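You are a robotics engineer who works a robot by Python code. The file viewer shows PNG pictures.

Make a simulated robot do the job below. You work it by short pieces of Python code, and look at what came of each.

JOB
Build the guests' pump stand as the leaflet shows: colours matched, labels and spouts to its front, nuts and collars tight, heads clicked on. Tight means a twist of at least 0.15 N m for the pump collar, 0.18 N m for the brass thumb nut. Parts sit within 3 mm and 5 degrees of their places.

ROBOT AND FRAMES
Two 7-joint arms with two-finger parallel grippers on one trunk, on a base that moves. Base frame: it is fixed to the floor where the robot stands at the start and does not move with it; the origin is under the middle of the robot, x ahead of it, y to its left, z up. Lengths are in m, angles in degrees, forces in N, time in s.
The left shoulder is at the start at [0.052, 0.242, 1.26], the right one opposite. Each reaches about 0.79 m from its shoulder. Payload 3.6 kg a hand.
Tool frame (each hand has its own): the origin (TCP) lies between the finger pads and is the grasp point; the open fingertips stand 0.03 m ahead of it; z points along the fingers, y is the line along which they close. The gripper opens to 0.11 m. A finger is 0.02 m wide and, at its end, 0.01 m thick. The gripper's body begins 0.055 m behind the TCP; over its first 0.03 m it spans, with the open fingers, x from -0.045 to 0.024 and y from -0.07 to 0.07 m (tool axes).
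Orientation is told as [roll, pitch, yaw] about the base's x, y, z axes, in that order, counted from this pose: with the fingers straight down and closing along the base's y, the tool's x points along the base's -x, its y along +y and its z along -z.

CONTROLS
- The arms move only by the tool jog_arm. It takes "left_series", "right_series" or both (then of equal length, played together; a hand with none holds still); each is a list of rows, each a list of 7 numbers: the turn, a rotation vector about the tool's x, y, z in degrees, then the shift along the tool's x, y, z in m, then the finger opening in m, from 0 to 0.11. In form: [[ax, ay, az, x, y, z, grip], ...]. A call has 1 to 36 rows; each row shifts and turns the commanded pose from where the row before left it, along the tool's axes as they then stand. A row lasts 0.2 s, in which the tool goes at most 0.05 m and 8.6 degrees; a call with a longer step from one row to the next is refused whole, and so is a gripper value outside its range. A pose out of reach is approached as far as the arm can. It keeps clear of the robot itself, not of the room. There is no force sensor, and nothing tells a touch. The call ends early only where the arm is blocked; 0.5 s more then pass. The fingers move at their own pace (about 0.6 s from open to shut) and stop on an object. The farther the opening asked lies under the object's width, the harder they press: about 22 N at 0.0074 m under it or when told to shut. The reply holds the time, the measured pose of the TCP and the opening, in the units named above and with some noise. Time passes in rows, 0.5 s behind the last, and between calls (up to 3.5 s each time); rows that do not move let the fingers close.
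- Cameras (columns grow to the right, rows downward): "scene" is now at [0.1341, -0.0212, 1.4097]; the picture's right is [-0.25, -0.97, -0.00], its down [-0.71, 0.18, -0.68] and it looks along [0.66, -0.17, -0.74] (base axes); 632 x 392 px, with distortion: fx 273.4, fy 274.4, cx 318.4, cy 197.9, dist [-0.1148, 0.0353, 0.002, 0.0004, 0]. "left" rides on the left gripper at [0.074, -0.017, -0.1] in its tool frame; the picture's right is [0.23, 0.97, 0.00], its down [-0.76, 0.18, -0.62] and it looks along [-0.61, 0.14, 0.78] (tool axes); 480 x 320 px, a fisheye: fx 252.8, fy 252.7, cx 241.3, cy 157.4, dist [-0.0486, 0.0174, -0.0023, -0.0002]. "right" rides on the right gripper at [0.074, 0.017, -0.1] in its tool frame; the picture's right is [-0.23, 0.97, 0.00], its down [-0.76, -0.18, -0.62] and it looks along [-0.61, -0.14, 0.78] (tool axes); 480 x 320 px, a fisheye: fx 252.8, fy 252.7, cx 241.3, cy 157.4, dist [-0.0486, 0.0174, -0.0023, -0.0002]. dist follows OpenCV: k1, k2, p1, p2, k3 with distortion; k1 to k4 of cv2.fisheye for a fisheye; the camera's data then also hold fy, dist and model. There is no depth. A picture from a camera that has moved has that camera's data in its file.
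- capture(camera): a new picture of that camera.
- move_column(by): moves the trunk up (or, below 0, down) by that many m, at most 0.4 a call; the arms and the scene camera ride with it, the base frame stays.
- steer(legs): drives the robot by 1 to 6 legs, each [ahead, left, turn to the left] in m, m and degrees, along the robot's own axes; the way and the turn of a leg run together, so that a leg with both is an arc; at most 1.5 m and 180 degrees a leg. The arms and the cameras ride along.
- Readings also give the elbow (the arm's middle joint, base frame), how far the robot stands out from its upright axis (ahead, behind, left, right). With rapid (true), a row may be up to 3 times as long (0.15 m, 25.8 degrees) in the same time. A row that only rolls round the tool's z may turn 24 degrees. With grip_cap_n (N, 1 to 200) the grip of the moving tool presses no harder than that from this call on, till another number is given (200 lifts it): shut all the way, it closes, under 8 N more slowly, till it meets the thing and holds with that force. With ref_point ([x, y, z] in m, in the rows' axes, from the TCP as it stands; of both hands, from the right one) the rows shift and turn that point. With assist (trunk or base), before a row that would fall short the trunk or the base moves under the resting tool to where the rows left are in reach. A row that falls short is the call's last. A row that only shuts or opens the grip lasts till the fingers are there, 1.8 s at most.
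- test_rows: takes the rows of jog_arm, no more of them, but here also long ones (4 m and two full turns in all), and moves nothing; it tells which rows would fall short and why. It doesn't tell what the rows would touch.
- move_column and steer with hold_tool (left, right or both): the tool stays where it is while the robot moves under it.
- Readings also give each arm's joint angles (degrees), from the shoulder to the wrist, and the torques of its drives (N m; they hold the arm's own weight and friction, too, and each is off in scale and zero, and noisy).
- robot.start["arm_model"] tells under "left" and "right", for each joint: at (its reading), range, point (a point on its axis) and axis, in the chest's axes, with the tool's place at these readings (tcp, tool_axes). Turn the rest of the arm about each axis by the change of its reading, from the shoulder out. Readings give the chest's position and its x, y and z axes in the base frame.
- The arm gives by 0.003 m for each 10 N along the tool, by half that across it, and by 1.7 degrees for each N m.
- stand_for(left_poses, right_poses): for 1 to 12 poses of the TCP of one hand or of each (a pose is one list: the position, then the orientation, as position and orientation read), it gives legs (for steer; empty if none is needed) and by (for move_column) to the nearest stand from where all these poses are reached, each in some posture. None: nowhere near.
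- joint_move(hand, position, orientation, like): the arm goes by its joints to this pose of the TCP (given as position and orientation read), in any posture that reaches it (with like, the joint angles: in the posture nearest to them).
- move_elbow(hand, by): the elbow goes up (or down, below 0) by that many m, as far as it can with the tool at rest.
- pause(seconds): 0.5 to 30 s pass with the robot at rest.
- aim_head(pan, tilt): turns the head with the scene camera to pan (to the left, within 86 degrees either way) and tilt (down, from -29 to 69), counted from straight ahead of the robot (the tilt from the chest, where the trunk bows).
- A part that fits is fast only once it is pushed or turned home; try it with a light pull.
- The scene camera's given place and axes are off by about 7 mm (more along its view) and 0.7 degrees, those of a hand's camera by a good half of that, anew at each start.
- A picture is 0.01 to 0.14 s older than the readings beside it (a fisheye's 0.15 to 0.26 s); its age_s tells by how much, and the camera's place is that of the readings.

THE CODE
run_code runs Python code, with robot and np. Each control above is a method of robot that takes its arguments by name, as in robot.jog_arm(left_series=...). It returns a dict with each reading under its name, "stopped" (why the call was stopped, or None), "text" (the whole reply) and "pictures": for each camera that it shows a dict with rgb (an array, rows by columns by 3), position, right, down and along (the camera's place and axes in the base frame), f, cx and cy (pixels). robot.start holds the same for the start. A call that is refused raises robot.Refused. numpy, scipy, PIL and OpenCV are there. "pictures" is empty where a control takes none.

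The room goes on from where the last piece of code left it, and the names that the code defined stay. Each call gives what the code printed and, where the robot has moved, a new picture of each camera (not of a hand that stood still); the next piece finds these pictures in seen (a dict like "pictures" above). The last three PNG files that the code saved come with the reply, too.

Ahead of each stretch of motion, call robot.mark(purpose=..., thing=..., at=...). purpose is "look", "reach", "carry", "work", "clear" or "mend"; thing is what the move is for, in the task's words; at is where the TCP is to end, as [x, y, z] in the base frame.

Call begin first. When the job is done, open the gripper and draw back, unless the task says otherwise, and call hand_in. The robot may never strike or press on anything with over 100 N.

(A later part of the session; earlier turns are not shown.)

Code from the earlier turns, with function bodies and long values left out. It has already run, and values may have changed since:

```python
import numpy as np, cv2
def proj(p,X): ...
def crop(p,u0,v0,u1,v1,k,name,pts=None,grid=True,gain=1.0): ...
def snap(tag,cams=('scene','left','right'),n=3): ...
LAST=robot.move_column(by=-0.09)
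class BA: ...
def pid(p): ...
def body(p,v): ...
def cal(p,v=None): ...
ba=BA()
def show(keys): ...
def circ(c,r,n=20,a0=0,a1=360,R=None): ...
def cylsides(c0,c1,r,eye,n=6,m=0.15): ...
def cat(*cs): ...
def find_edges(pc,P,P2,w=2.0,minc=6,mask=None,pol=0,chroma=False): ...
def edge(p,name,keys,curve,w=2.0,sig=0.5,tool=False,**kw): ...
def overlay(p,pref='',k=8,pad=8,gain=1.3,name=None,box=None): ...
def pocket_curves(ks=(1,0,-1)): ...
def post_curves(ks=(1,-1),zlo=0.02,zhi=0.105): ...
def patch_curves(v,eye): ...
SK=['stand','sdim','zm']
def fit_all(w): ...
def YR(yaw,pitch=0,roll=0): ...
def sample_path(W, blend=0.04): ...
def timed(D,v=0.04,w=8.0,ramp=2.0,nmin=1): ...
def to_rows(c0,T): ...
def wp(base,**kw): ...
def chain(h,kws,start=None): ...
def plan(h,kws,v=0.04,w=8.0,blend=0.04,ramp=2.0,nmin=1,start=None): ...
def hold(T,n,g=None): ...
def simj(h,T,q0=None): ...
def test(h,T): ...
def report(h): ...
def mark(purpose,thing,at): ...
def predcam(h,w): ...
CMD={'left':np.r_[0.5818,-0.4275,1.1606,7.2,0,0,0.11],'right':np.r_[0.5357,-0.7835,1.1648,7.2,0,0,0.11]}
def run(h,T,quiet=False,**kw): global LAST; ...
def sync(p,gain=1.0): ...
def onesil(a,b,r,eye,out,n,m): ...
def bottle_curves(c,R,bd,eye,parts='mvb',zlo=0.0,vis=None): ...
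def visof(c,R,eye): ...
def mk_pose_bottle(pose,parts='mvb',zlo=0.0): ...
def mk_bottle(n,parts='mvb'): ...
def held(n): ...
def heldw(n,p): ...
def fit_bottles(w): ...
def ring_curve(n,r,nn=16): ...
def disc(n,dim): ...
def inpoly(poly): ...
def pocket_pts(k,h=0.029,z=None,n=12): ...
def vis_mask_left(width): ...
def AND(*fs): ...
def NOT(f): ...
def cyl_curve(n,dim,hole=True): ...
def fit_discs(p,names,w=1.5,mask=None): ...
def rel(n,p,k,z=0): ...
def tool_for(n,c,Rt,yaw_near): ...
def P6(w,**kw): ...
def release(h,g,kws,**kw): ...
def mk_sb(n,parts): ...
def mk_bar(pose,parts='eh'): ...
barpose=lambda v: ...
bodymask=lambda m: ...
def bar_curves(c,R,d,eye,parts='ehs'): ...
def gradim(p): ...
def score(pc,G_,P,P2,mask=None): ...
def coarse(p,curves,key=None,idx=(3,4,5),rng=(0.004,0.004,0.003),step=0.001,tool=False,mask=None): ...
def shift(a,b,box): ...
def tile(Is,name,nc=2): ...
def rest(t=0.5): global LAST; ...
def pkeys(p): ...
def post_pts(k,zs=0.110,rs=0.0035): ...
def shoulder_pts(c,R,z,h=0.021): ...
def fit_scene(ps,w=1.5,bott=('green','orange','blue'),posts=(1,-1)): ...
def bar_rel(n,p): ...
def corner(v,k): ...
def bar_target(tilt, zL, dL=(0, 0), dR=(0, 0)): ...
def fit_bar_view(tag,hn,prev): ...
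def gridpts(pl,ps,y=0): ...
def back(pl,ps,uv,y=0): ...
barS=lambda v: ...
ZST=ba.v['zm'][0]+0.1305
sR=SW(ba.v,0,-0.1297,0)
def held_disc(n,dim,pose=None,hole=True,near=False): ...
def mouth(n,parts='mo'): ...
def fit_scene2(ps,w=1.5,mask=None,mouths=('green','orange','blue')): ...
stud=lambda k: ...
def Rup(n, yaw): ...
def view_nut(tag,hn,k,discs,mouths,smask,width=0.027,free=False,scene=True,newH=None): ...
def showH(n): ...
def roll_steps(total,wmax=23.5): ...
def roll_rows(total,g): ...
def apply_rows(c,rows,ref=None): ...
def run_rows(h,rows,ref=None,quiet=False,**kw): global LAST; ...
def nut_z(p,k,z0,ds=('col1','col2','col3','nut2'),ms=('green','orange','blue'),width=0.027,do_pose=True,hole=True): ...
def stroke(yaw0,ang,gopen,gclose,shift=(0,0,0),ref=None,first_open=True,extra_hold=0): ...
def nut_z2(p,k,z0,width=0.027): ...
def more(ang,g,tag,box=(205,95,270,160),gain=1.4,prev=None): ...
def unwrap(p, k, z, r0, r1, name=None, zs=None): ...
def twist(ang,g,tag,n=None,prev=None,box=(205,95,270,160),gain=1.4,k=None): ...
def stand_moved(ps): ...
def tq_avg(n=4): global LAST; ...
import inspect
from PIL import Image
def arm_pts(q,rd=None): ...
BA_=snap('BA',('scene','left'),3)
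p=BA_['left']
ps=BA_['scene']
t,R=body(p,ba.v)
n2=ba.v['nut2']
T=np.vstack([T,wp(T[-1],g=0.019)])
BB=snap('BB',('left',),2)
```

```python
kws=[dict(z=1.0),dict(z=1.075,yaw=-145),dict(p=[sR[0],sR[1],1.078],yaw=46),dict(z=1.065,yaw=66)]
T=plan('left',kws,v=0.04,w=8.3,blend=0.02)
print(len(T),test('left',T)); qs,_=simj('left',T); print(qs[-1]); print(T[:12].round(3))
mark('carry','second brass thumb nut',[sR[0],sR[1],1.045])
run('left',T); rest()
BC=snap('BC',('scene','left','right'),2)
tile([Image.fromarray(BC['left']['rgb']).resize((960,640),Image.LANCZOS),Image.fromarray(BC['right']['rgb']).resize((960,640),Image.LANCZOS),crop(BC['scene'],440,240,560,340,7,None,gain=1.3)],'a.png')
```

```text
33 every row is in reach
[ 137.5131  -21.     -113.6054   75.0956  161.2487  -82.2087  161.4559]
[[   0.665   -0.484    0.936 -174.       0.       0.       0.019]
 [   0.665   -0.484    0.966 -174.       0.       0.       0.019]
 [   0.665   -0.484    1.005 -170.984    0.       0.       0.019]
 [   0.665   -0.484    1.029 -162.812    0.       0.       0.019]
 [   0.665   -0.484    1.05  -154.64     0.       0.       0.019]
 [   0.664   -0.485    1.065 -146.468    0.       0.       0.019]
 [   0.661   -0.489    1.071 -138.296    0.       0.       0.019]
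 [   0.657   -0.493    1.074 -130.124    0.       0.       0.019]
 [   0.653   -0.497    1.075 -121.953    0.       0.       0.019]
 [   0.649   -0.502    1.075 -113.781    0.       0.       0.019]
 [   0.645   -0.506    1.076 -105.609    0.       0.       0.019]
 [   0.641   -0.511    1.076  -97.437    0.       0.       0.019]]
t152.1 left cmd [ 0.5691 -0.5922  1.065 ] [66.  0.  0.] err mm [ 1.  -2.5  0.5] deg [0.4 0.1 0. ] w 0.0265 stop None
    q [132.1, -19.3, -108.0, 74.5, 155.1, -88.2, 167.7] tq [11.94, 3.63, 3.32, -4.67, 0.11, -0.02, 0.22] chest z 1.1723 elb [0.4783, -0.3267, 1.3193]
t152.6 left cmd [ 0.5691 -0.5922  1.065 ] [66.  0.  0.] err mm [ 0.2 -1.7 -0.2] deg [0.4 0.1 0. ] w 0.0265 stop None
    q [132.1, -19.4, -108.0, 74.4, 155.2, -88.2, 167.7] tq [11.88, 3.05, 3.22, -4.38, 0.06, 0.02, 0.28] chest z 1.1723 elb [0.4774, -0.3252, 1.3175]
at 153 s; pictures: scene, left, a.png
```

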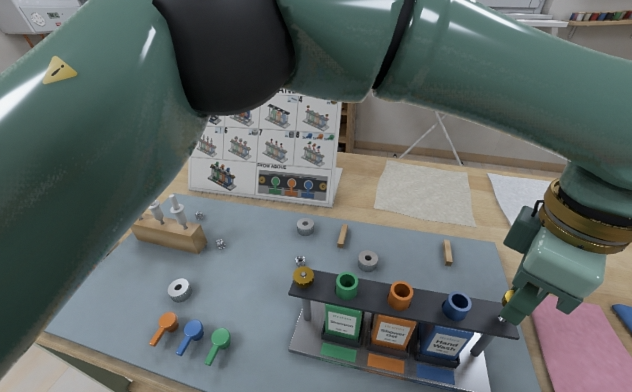

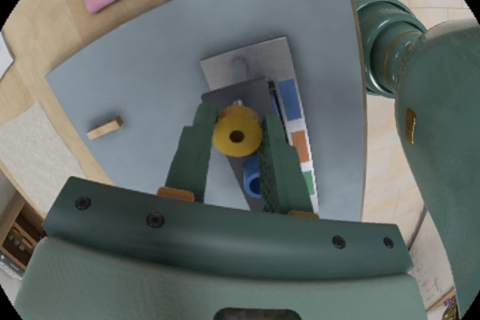

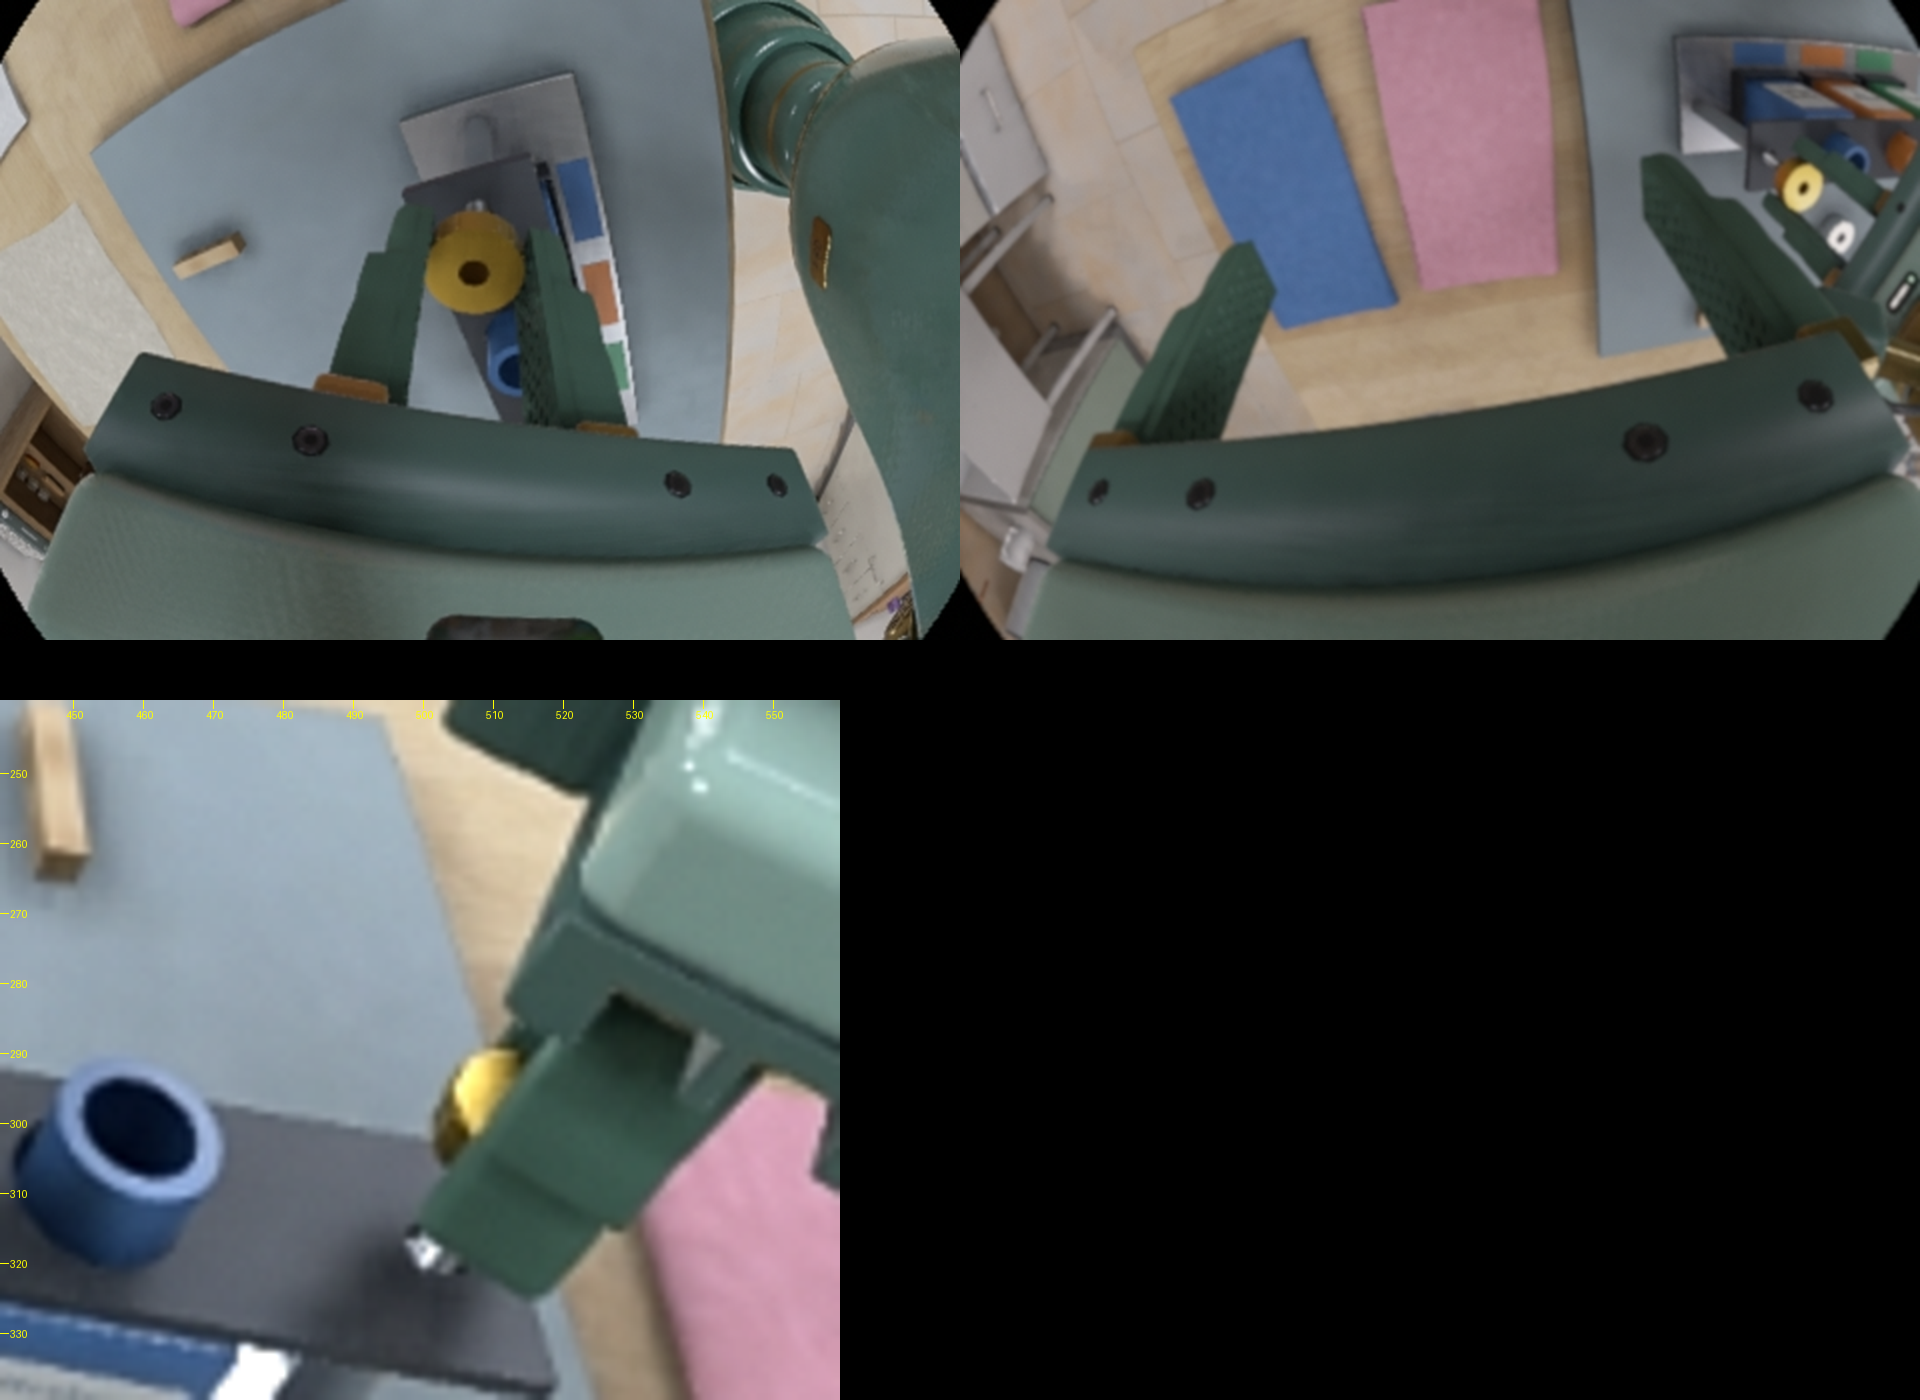

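```python
p=BC['left']; pr=BC['right']; ps=BC['scene']; pkeys(p); pkeys(pr)
hn='H/nut2'; ba.add(hn,ba.v['H/nut1'],np.r_[np.radians([1,2,0.01]),0.003,0.001,0.004])
vm=vis_mask_left(0.027); nm=NOT(inpoly([(205,95),(270,95),(270,160),(205,160)]))
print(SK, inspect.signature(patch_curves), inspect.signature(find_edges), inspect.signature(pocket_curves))
coarse(p,[mk_bar(barS,'e'),patch_curves],rng=(0.003,0.003,0.002),mask=AND(vm,nm))
coarse(p,[held_disc(hn,'ndim2')],key=hn,idx=(3,4,5),rng=(0.002,0.001,0.003),step=0.0005,tool=True)
for w in(1.6,1.2):
    edge(p,'hnut',[hn,'ndim2'],held_disc(hn,'ndim2'),w,tool=True)
    edge(p,'bar',['barS','pdim'],mk_bar(barS,'e'),w,mask=AND(vm,nm))
    edge(p,'patch',SK+['patch'] if 'patch' not in SK else SK,patch_curves,w,mask=AND(vm,nm),chroma=True)
    ba.solve(3,free=['n/'+pid(p),hn])
show(['n/'+pid(p)]); showH(hn); rel(hn,p,-0.1297,0.1305+0.0157)
cn=heldw(hn,p)(ba.v)[0]
I1=overlay(p,'',6,box=(180,25,330,190),gain=1.5)
I2=crop(pr,385,55,445,115,15,None,pts=proj(cal(pr),np.vstack([circ(cn,0.014,16)[0],[np.r_[sR[:2],ZST]],[np.r_[sR[:2],1.0062]]])),gain=1.2)
tile([I1,I2],'a.png')
print(proj(cal(p),np.array([ba.v['plBR'],ba.v['plFR'],np.r_[sR[:2],1.0062]])))
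```

```text
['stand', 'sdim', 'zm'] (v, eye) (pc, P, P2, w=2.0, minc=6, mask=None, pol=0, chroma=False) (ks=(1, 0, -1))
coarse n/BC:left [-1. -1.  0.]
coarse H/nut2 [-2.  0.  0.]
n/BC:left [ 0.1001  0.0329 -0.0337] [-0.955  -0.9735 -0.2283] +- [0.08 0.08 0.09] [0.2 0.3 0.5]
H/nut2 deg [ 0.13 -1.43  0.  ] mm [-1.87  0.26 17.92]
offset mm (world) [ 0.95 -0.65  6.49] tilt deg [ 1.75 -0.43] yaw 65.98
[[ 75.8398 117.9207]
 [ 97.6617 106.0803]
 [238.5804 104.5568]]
at 153 s; pictures: a.png
```

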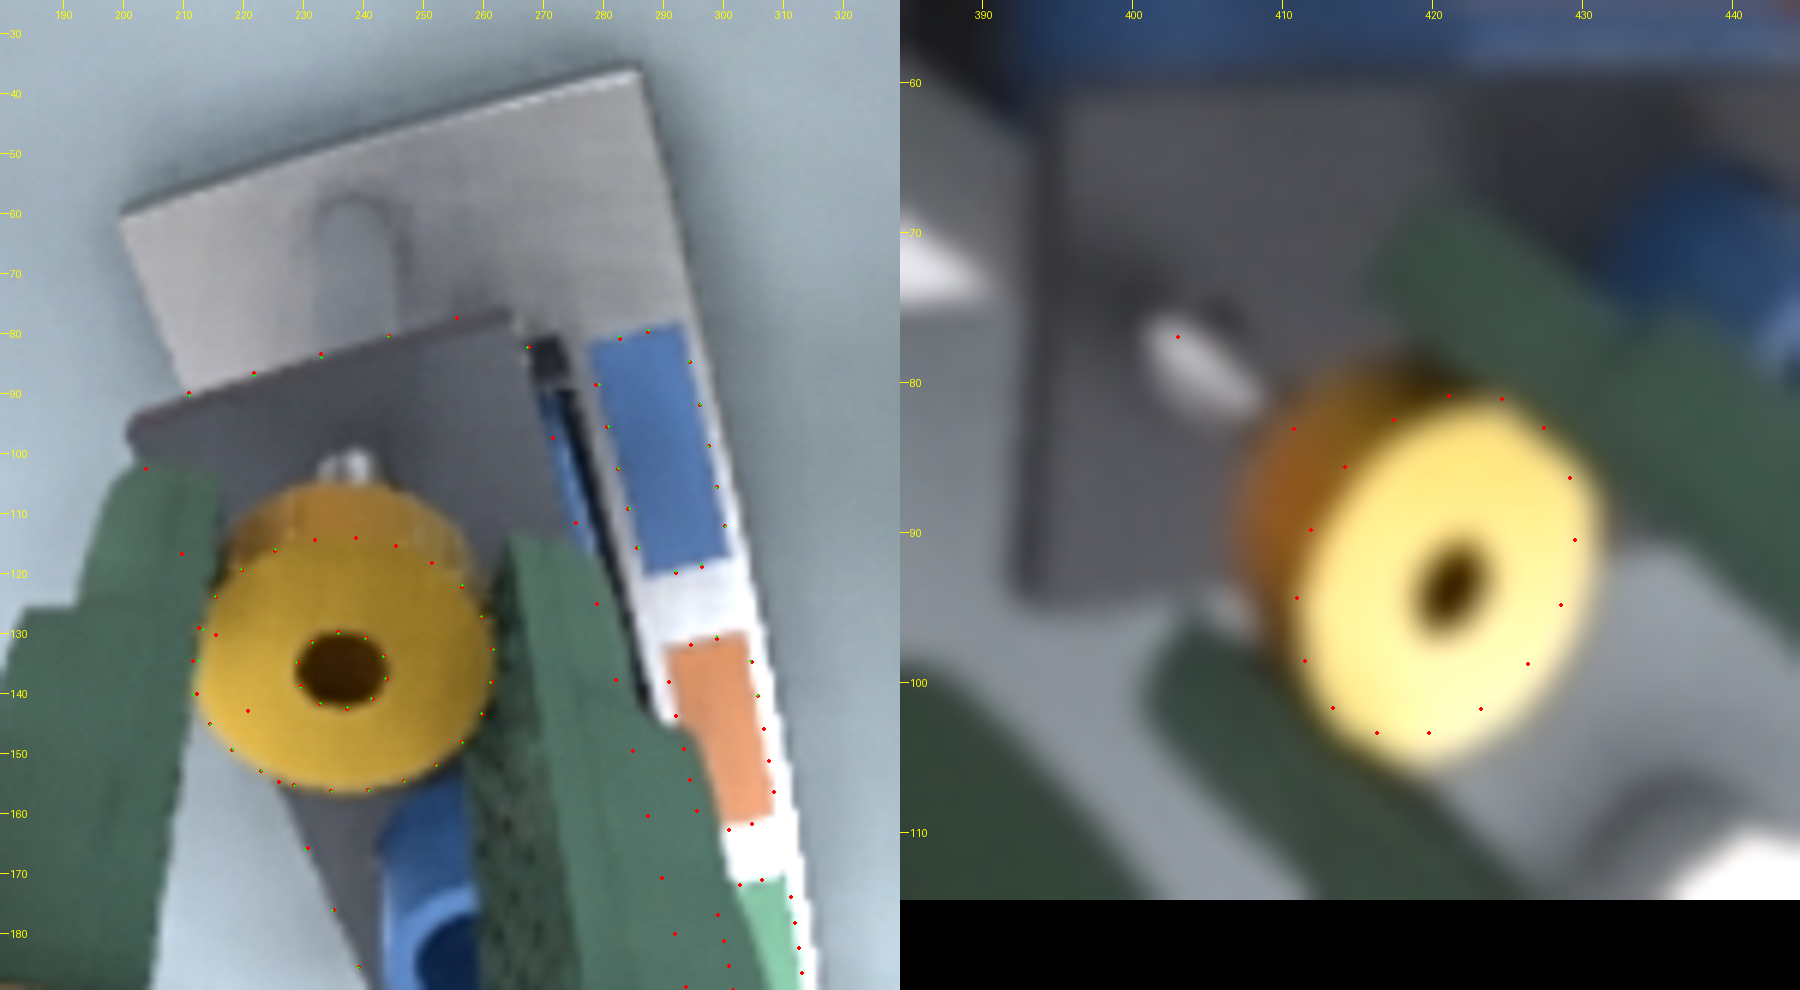

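```python
rm=AND(NOT(inpoly([(398,95),(404,94),(406,84),(414,76),(415,66),(423,66),(480,95),(480,200),(330,200),(330,70),(360,70),(392,100),(398,104)])),inpoly([(340,5),(478,5),(478,130),(340,130)]))
rn=NOT(inpoly([(420,78),(426,76),(434,88),(429,87)]))
for w in(1.8,1.2):
    edge(pr,'bar',['barS','pdim'],mk_bar(barS,'e'),w,mask=rm)
    edge(pr,'patch',SK+['patch'],patch_curves,w,mask=rm,chroma=True)
    edge(pr,'hnut',[hn,'ndim2']+pkeys(p),held_disc(hn,'ndim2',heldw(hn,p)),w,mask=rn)
    edge(p,'hnut',[hn,'ndim2'],held_disc(hn,'ndim2'),w,tool=True)
    ba.solve(3,free=['n/'+pid(p),'n/'+pid(pr),hn])
show(['n/'+pid(p),'n/'+pid(pr)]); showH(hn); rel(hn,p,-0.1297,0.1305+0.0157)
stl=lambda pc:proj(pc,cat(cylsides(np.r_[sR[:2],1.0062],np.r_[sR[:2],ZST],0.004,pc['position']),circ(np.r_[sR[:2],1.0062],0.004,10))[0])
tile([overlay(pr,'',8,box=(350,10,470,120),gain=1.3),crop(p,222,90,254,116,28,None,pts=stl(cal(p)),gain=1.4),crop(pr,392,66,420,92,28,None,pts=stl(cal(pr)),gain=1.4)],'a.png')
```

```text
n/BC:left [ 0.0807  0.0217 -0.0258] [-0.97   -0.9993  0.027 ] +- [0.08 0.08 0.09] [0.2 0.3 0.4]
n/BC:right [ 0.013   0.0005 -0.0072] [-1.0419 -0.4127 -1.1332] +- [0.07 0.08 0.07] [0.4 0.4 0.5]
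H/nut2 deg [ 0.18 -1.37 -0.  ] mm [-1.81  0.24 17.79]
offset mm (world) [ 0.93 -0.74  6.87] tilt deg [ 1.71 -0.38] yaw 65.99
at 153 s; pictures: a.png
```

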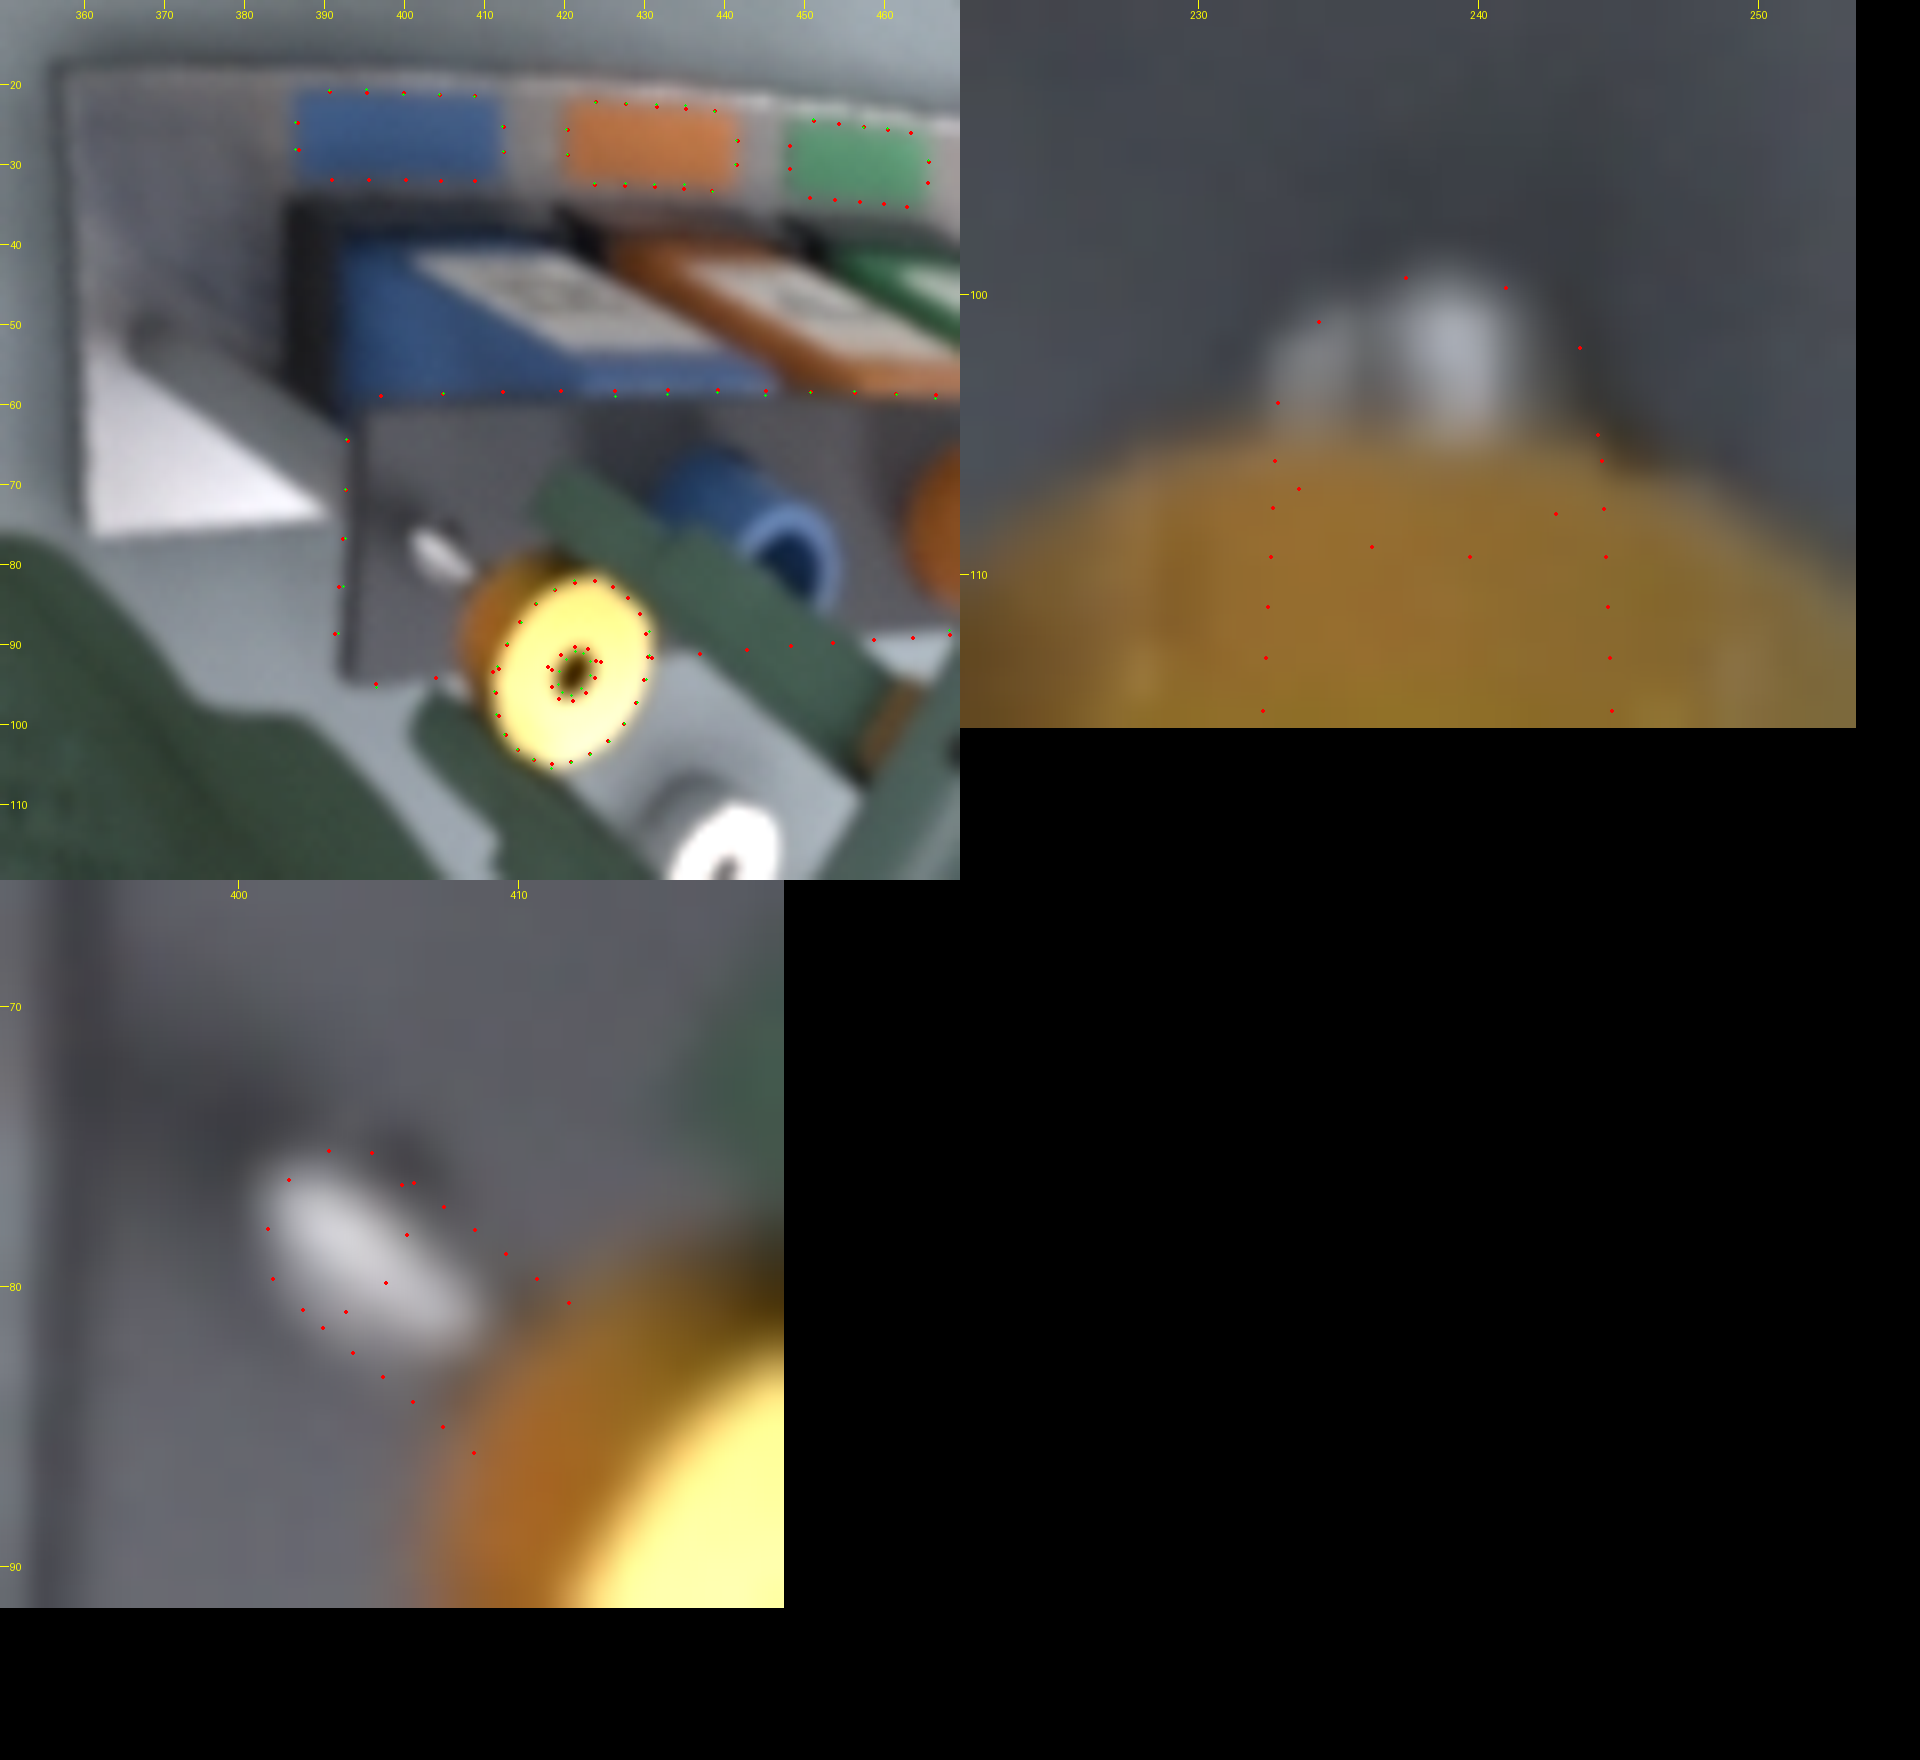

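```python
sync(p)
d=rel(hn,p,-0.1297,0.1305+0.0157); c=CMD['left'].copy()
tg=c[:3]-d
T=np.array([wp(c,p=tg+[0,0,0.004],pitch=0,roll=0,yaw=66),wp(c,p=tg+[0,0,0.0015],pitch=0,roll=0,yaw=66),wp(c,p=tg+[0,0,0.0],pitch=0,roll=0,yaw=66),wp(c,p=tg+[0,0,-0.0015],pitch=0,roll=0,yaw=66),wp(c,p=tg+[0,0,-0.003],pitch=0,roll=0,yaw=66)])
# keep the nut (not the TCP) on the axis after levelling the tool
ch=ba.v[hn][3:]; want=np.r_[sR[:2]]-(YR(66,0,0)@ch)[:2]; print(want,tg)
T[:,:2]=want
run('left',T); rest()
def view_R(tag,hn,free=False):
    X=snap(tag,('left','right'),2); p=X['left']; pr=X['right']; pkeys(p); pkeys(pr)
    ba.v['n/'+pid(pr)][:]=0
    coarse(p,[mk_bar(barS,'e'),patch_curves],rng=(0.002,0.002,0.002),mask=AND(vm,nm))
    for w in(1.6,1.2):
        edge(p,'hnut',[hn,'ndim2'],held_disc(hn,'ndim2'),w,tool=True)
        edge(p,'bar',['barS','pdim'],mk_bar(barS,'e'),w,mask=AND(vm,nm))
        edge(p,'patch',SK+['patch'],patch_curves,w,mask=AND(vm,nm),chroma=True)
        ba.solve(3,free=['n/'+pid(p)]+([hn] if free else []))
    show(['n/'+pid(p)]); showH(hn); rel(hn,p,-0.1297,0.1305+0.0157)
    tile([overlay(p,'',6,box=(180,25,330,190),gain=1.5),crop(pr,385,55,445,115,15,None,gain=1.2)],'a.png')
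    return X
BD=view_R('BD',hn)
```

```text
sync mm [ 0.4 -2.6 -0.3] deg(y,p,r) [-0.   -0.34  0.17]
offset mm (world) [ 0.93 -0.74  6.87] tilt deg [ 1.71 -0.38] yaw 65.99
[ 0.5686 -0.594 ] [ 0.5686 -0.5941  1.0578]
t153.9 left cmd [ 0.5686 -0.594   1.0548] [66.  0.  0.] err mm [ 1.5 -0.1 -0.3] deg [-0.1 -0.3  0. ] w 0.0265 stop None
    q [131.3, -19.1, -108.5, 75.9, 153.3, -86.0, 167.7] tq [11.99, 2.23, 3.63, -3.87, 0.12, 0.16, 0.29] chest z 1.1723 elb [0.4794, -0.3245, 1.3141]
t154.4 left cmd [ 0.5686 -0.594   1.0548] [66.  0.  0.] err mm [ 1.4 -0.1 -0.3] deg [-0.1 -0.3 -0.1] w 0.0265 stop None
    q [131.3, -19.1, -108.5, 76.0, 153.3, -86.0, 167.7] tq [12.22, 2.56, 3.63, -4.11, 0.23, 0.18, 0.27] chest z 1.1723 elb [0.4794, -0.3245, 1.3141]
coarse n/BD:left [-2. -1.  1.]
n/BD:left [ 0.0807  0.0565 -0.0178] [-1.2983 -0.7384 -0.2501] +- [0.09 0.09 0.09] [0.2 0.3 0.5]
H/nut2 deg [ 0.18 -1.37 -0.  ] mm [-1.81  0.24 17.79]
offset mm (world) [-0.17 -0.14 -3.38] tilt deg [ 1.29 -0.6 ] yaw 65.92
at 154 s; pictures: scene, left, a.png
```

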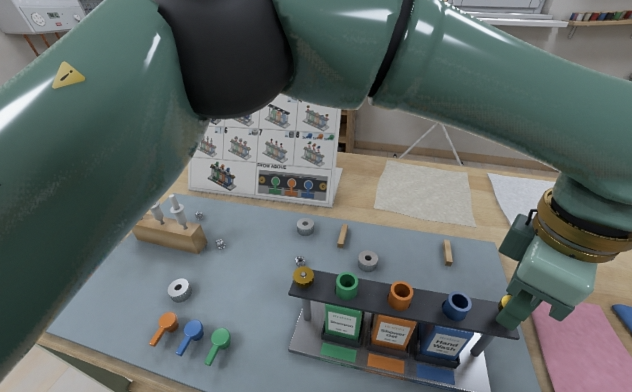

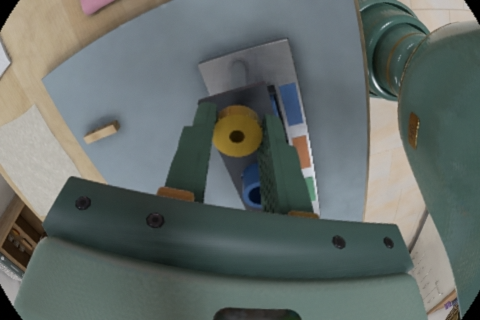

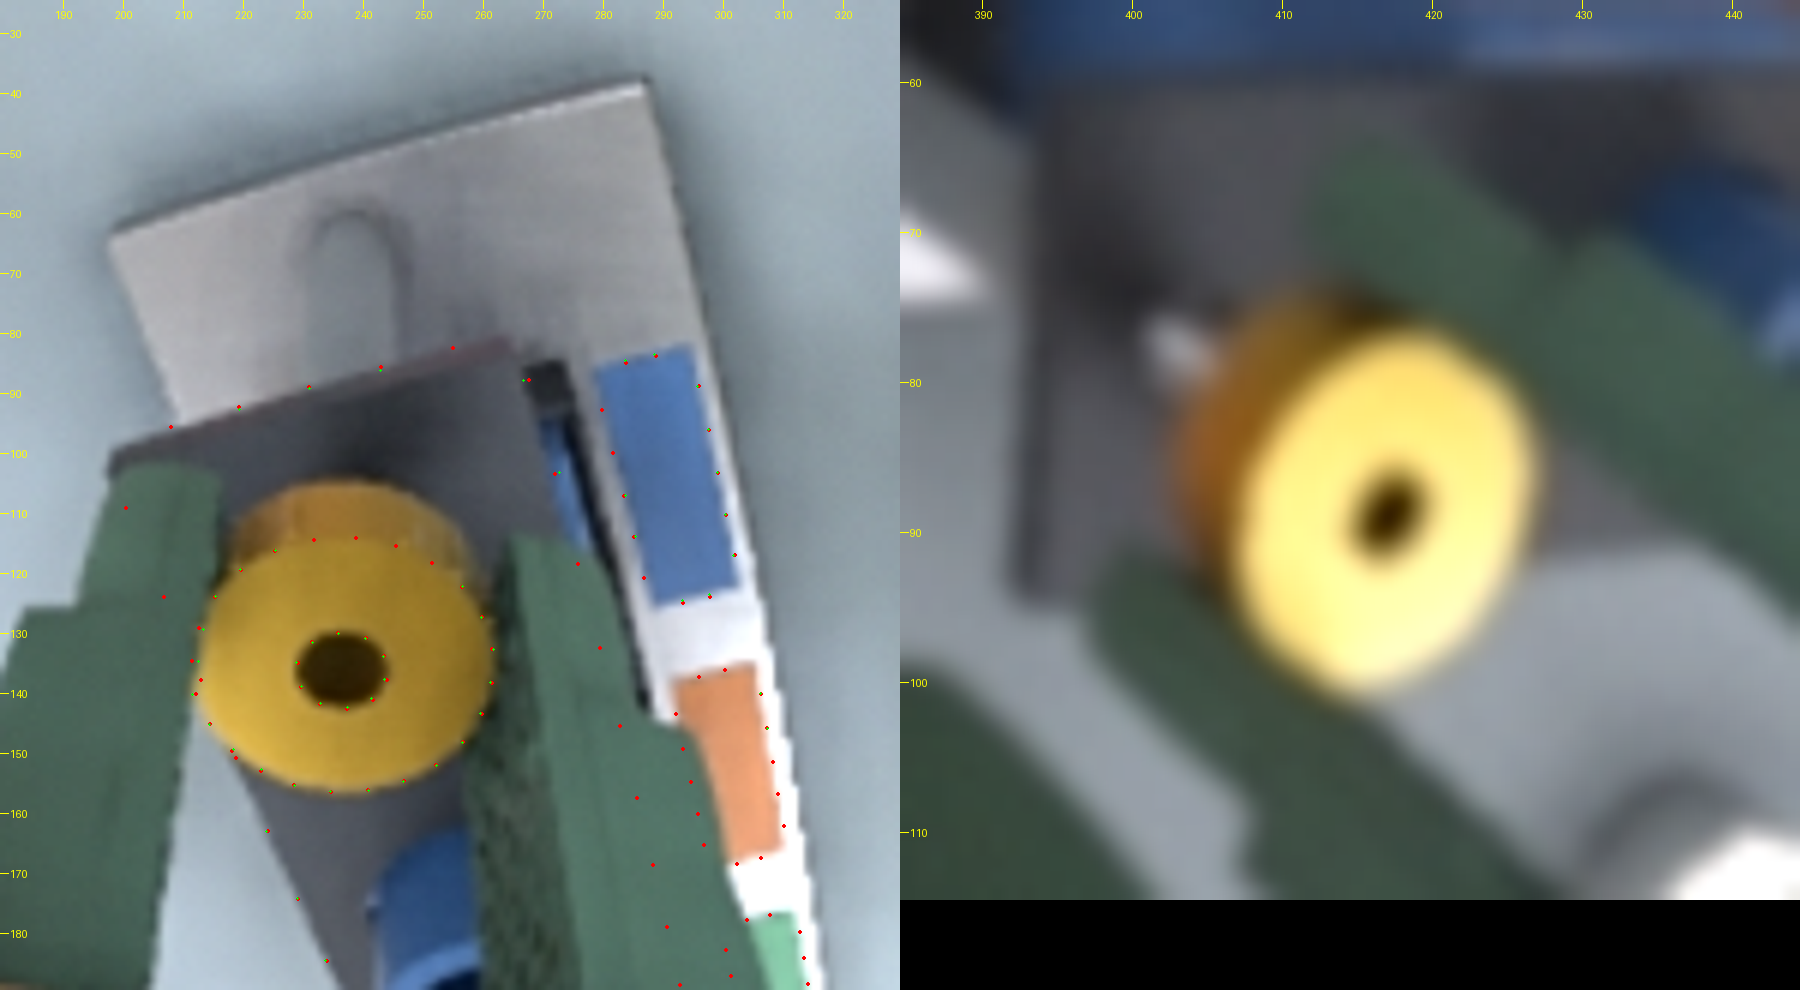

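```python
c=CMD['left'].copy()
T=np.array([wp(c,z=z) for z in(1.0515,1.0485,1.0462,1.0449)])
run('left',T)
print(roll_steps(345))
mark('work','second brass thumb nut',[sR[0],sR[1],1.042])
ref=[ba.v[hn][3],ba.v[hn][4],0]
BE=snap('BE',('left','right'),1)
print(LAST['left_position'])
```

```text
t155.6 left cmd [ 0.5686 -0.594   1.0449] [66.  0.  0.] err mm [0.2 1.1 0.8] deg [-0.2 -0.4 -0.1] w 0.0265 stop None
    q [130.5, -19.1, -109.2, 76.8, 151.8, -84.5, 167.7] tq [10.96, 1.79, 3.45, -3.32, 0.47, -0.01, 0.24] chest z 1.1723 elb [0.4855, -0.3231, 1.3124]
[12.5662 22.8477 22.8477 22.8477 22.8477 22.8477 22.8477 22.8477 22.8477 22.8477 22.8477 22.8477 22.8477 22.8477 22.8477 12.5662]
[0.5688, -0.5929, 1.0457]
at 156 s; pictures: scene, left
```

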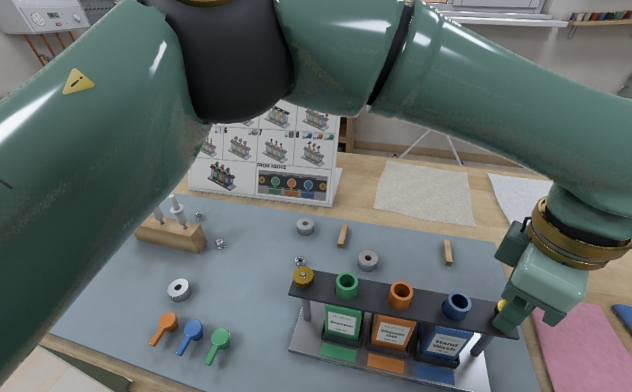

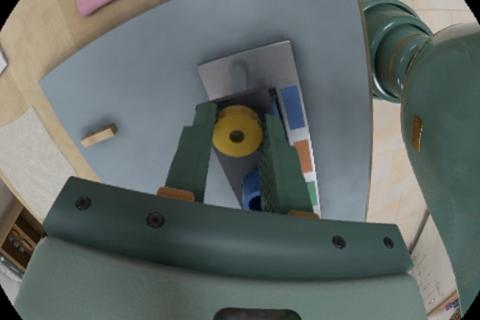

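```python
rows=roll_rows(345,0.019)
r=robot.test_rows(left_series=rows,ref_point=[float(x) for x in ref]); print(r['text'] if isinstance(r,dict) else r)
run_rows('left',rows,ref); rest()
BF=snap('BF',('left','right'),2)
tile([crop(BF['left'],150,0,330,190,5,None,gain=1.4),crop(BF['right'],385,55,445,115,15,None,gain=1.2)],'a.png')
```

```text
every row is in reach
t159.3 left cmd [ 0.5691 -0.5941  1.0449] [-279.    0.    0.] err mm [ 0.6  0.6 -0.9] deg [-0.3  0.2  0.1] w 0.0265 stop None
    q [94.7, -18.5, -73.0, 76.4, 132.1, -135.3, -142.5] tq [12.27, -4.52, 5.01, 1.32, 0.32, -0.08, 0.17] chest z 1.1736 elb [0.5201, -0.3144, 1.1565]
t159.8 left cmd [ 0.5691 -0.5941  1.0449] [-279.    0.    0.] err mm [ 0.5  0.6 -0.9] deg [-0.3  0.2 -0. ] w 0.0265 stop None
    q [94.7, -18.5, -73.0, 76.4, 132.1, -135.4, -142.6] tq [12.98, -3.96, 4.98, 1.7, 0.48, 0.12, 0.21] chest z 1.1736 elb [0.5201, -0.3144, 1.1565]
at 160 s; pictures: scene, left, a.png
```

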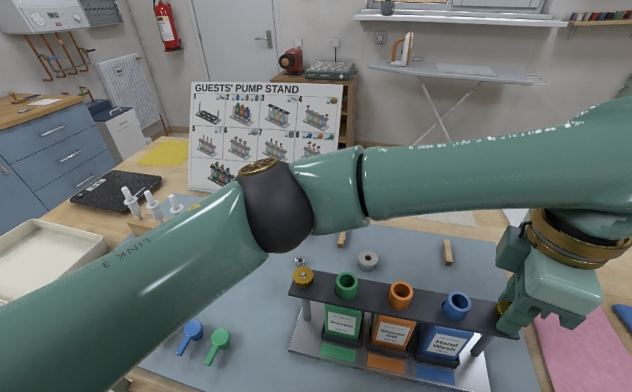

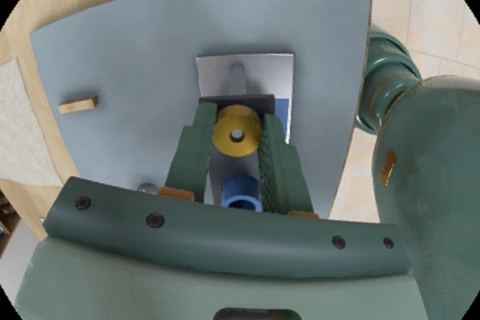

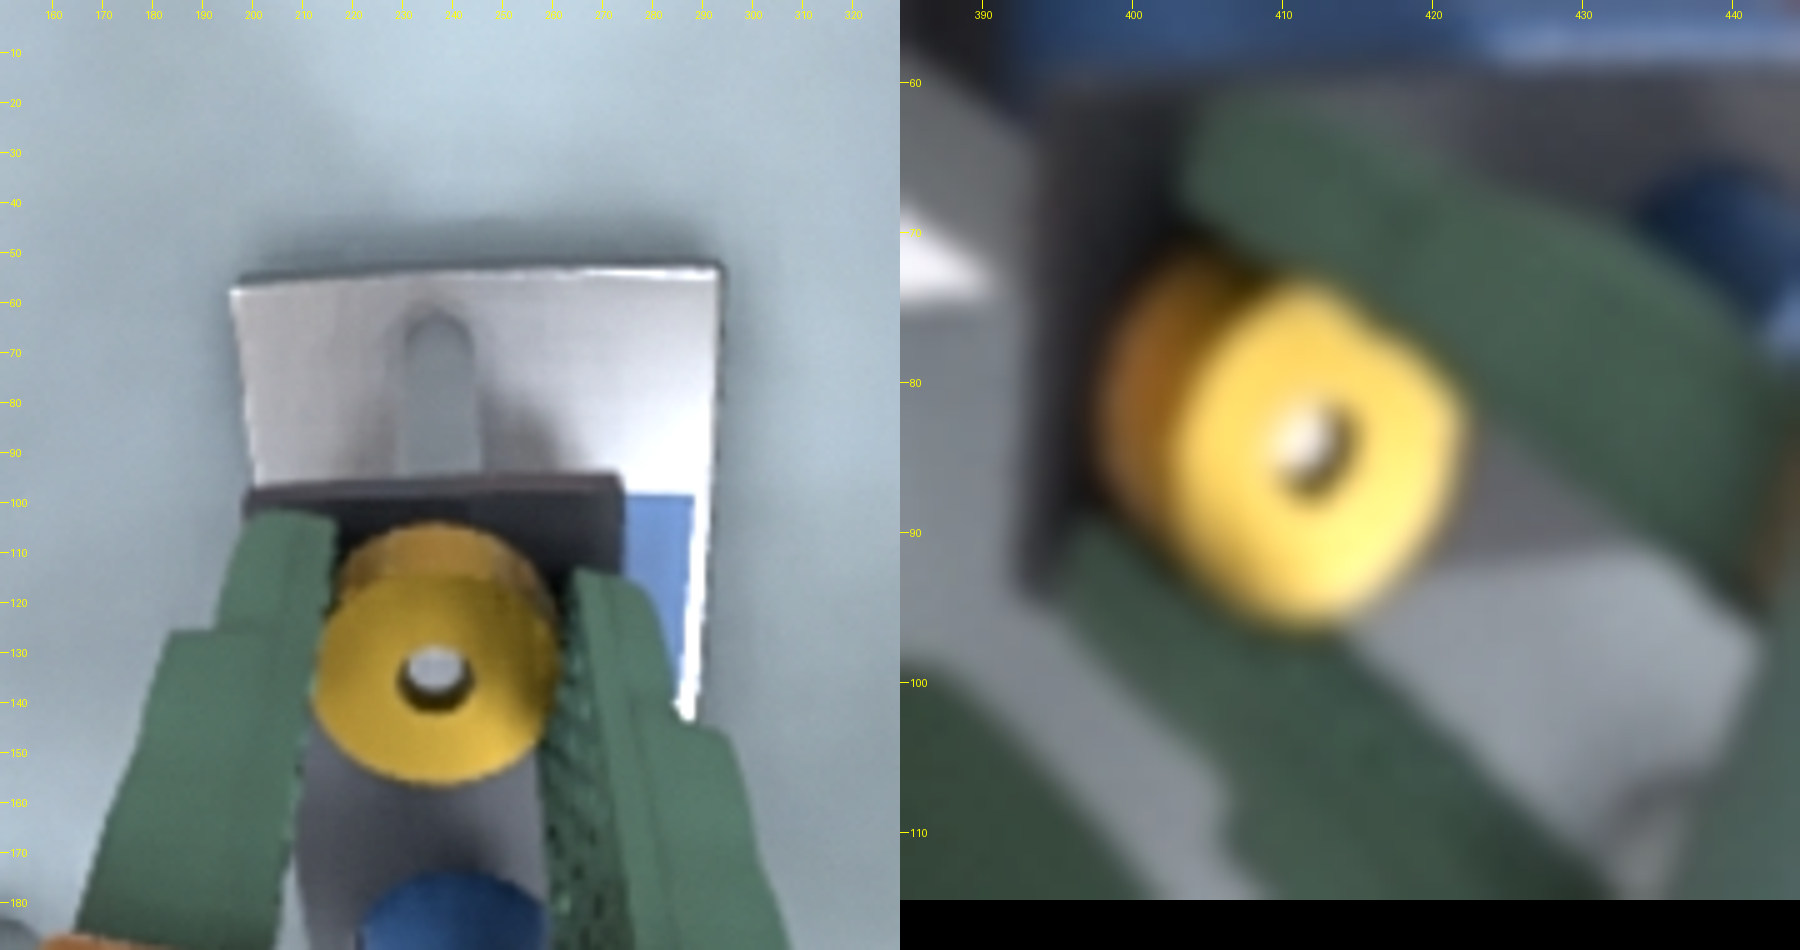

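```python
c=CMD['left']; sh=[sR[0]-c[0],sR[1]-c[1],1.0430-c[2]]; print(sh)
stroke(66,345,0.037,0.0235,shift=sh)
print(CMD['left'])
BG=snap('BG',('left','right'),1)
stroke(66,345,0.037,0.0235,shift=[0,0,-0.0015]); rest()
BH=snap('BH',('left','right'),2)
tile([crop(x['left'],200,90,275,165,8,None,gain=1.4) for x in(BF,BG,BH)]+[crop(x['right'],390,60,435,105,13,None,gain=1.2) for x in(BF,BG,BH)],'a.png',3)
```

```text
[np.float64(4.316005877602613e-05), np.float64(0.001828003664900213), np.float64(-0.0019000000000000128)]
t167.8 left cmd [ 0.5691 -0.5922  1.043 ] [-279.    0.    0.] err mm [ 0.5 -0.3  0.8] deg [-0.5  0.3 -0.1] w 0.0266 stop None
    q [93.8, -18.3, -72.6, 76.7, 131.6, -135.9, -142.3] tq [13.25, -2.82, 4.7, 0.86, -0.12, -0.57, 0.25] chest z 1.1735 elb [0.5225, -0.319, 1.1518]
[   0.5691   -0.5922    1.043  -279.        0.        0.        0.0235]
t175.8 left cmd [ 0.5691 -0.5922  1.0415] [-279.    0.    0.] err mm [-0.8 -1.1 -1. ] deg [-0.8  0.1 -0.3] w 0.0267 stop None
    q [93.4, -18.1, -72.3, 77.3, 131.0, -135.8, -142.4] tq [12.41, -2.05, 3.8, 0.48, 0.06, -0.89, 0.26] chest z 1.174 elb [0.5193, -0.315, 1.1475]
t176.3 left cmd [ 0.5691 -0.5922  1.0415] [-279.    0.    0.] err mm [-0.8 -1.  -1. ] deg [-0.8  0.1 -0.3] w 0.0266 stop None
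    q [93.4, -18.1, -72.3, 77.3, 131.1, -135.8, -142.4] tq [12.92, -1.27, 3.81, 0.41, -0.03, -0.94, 0.22] chest z 1.1739 elb [0.5193, -0.315, 1.1475]
at 176 s; pictures: scene, a.png
```

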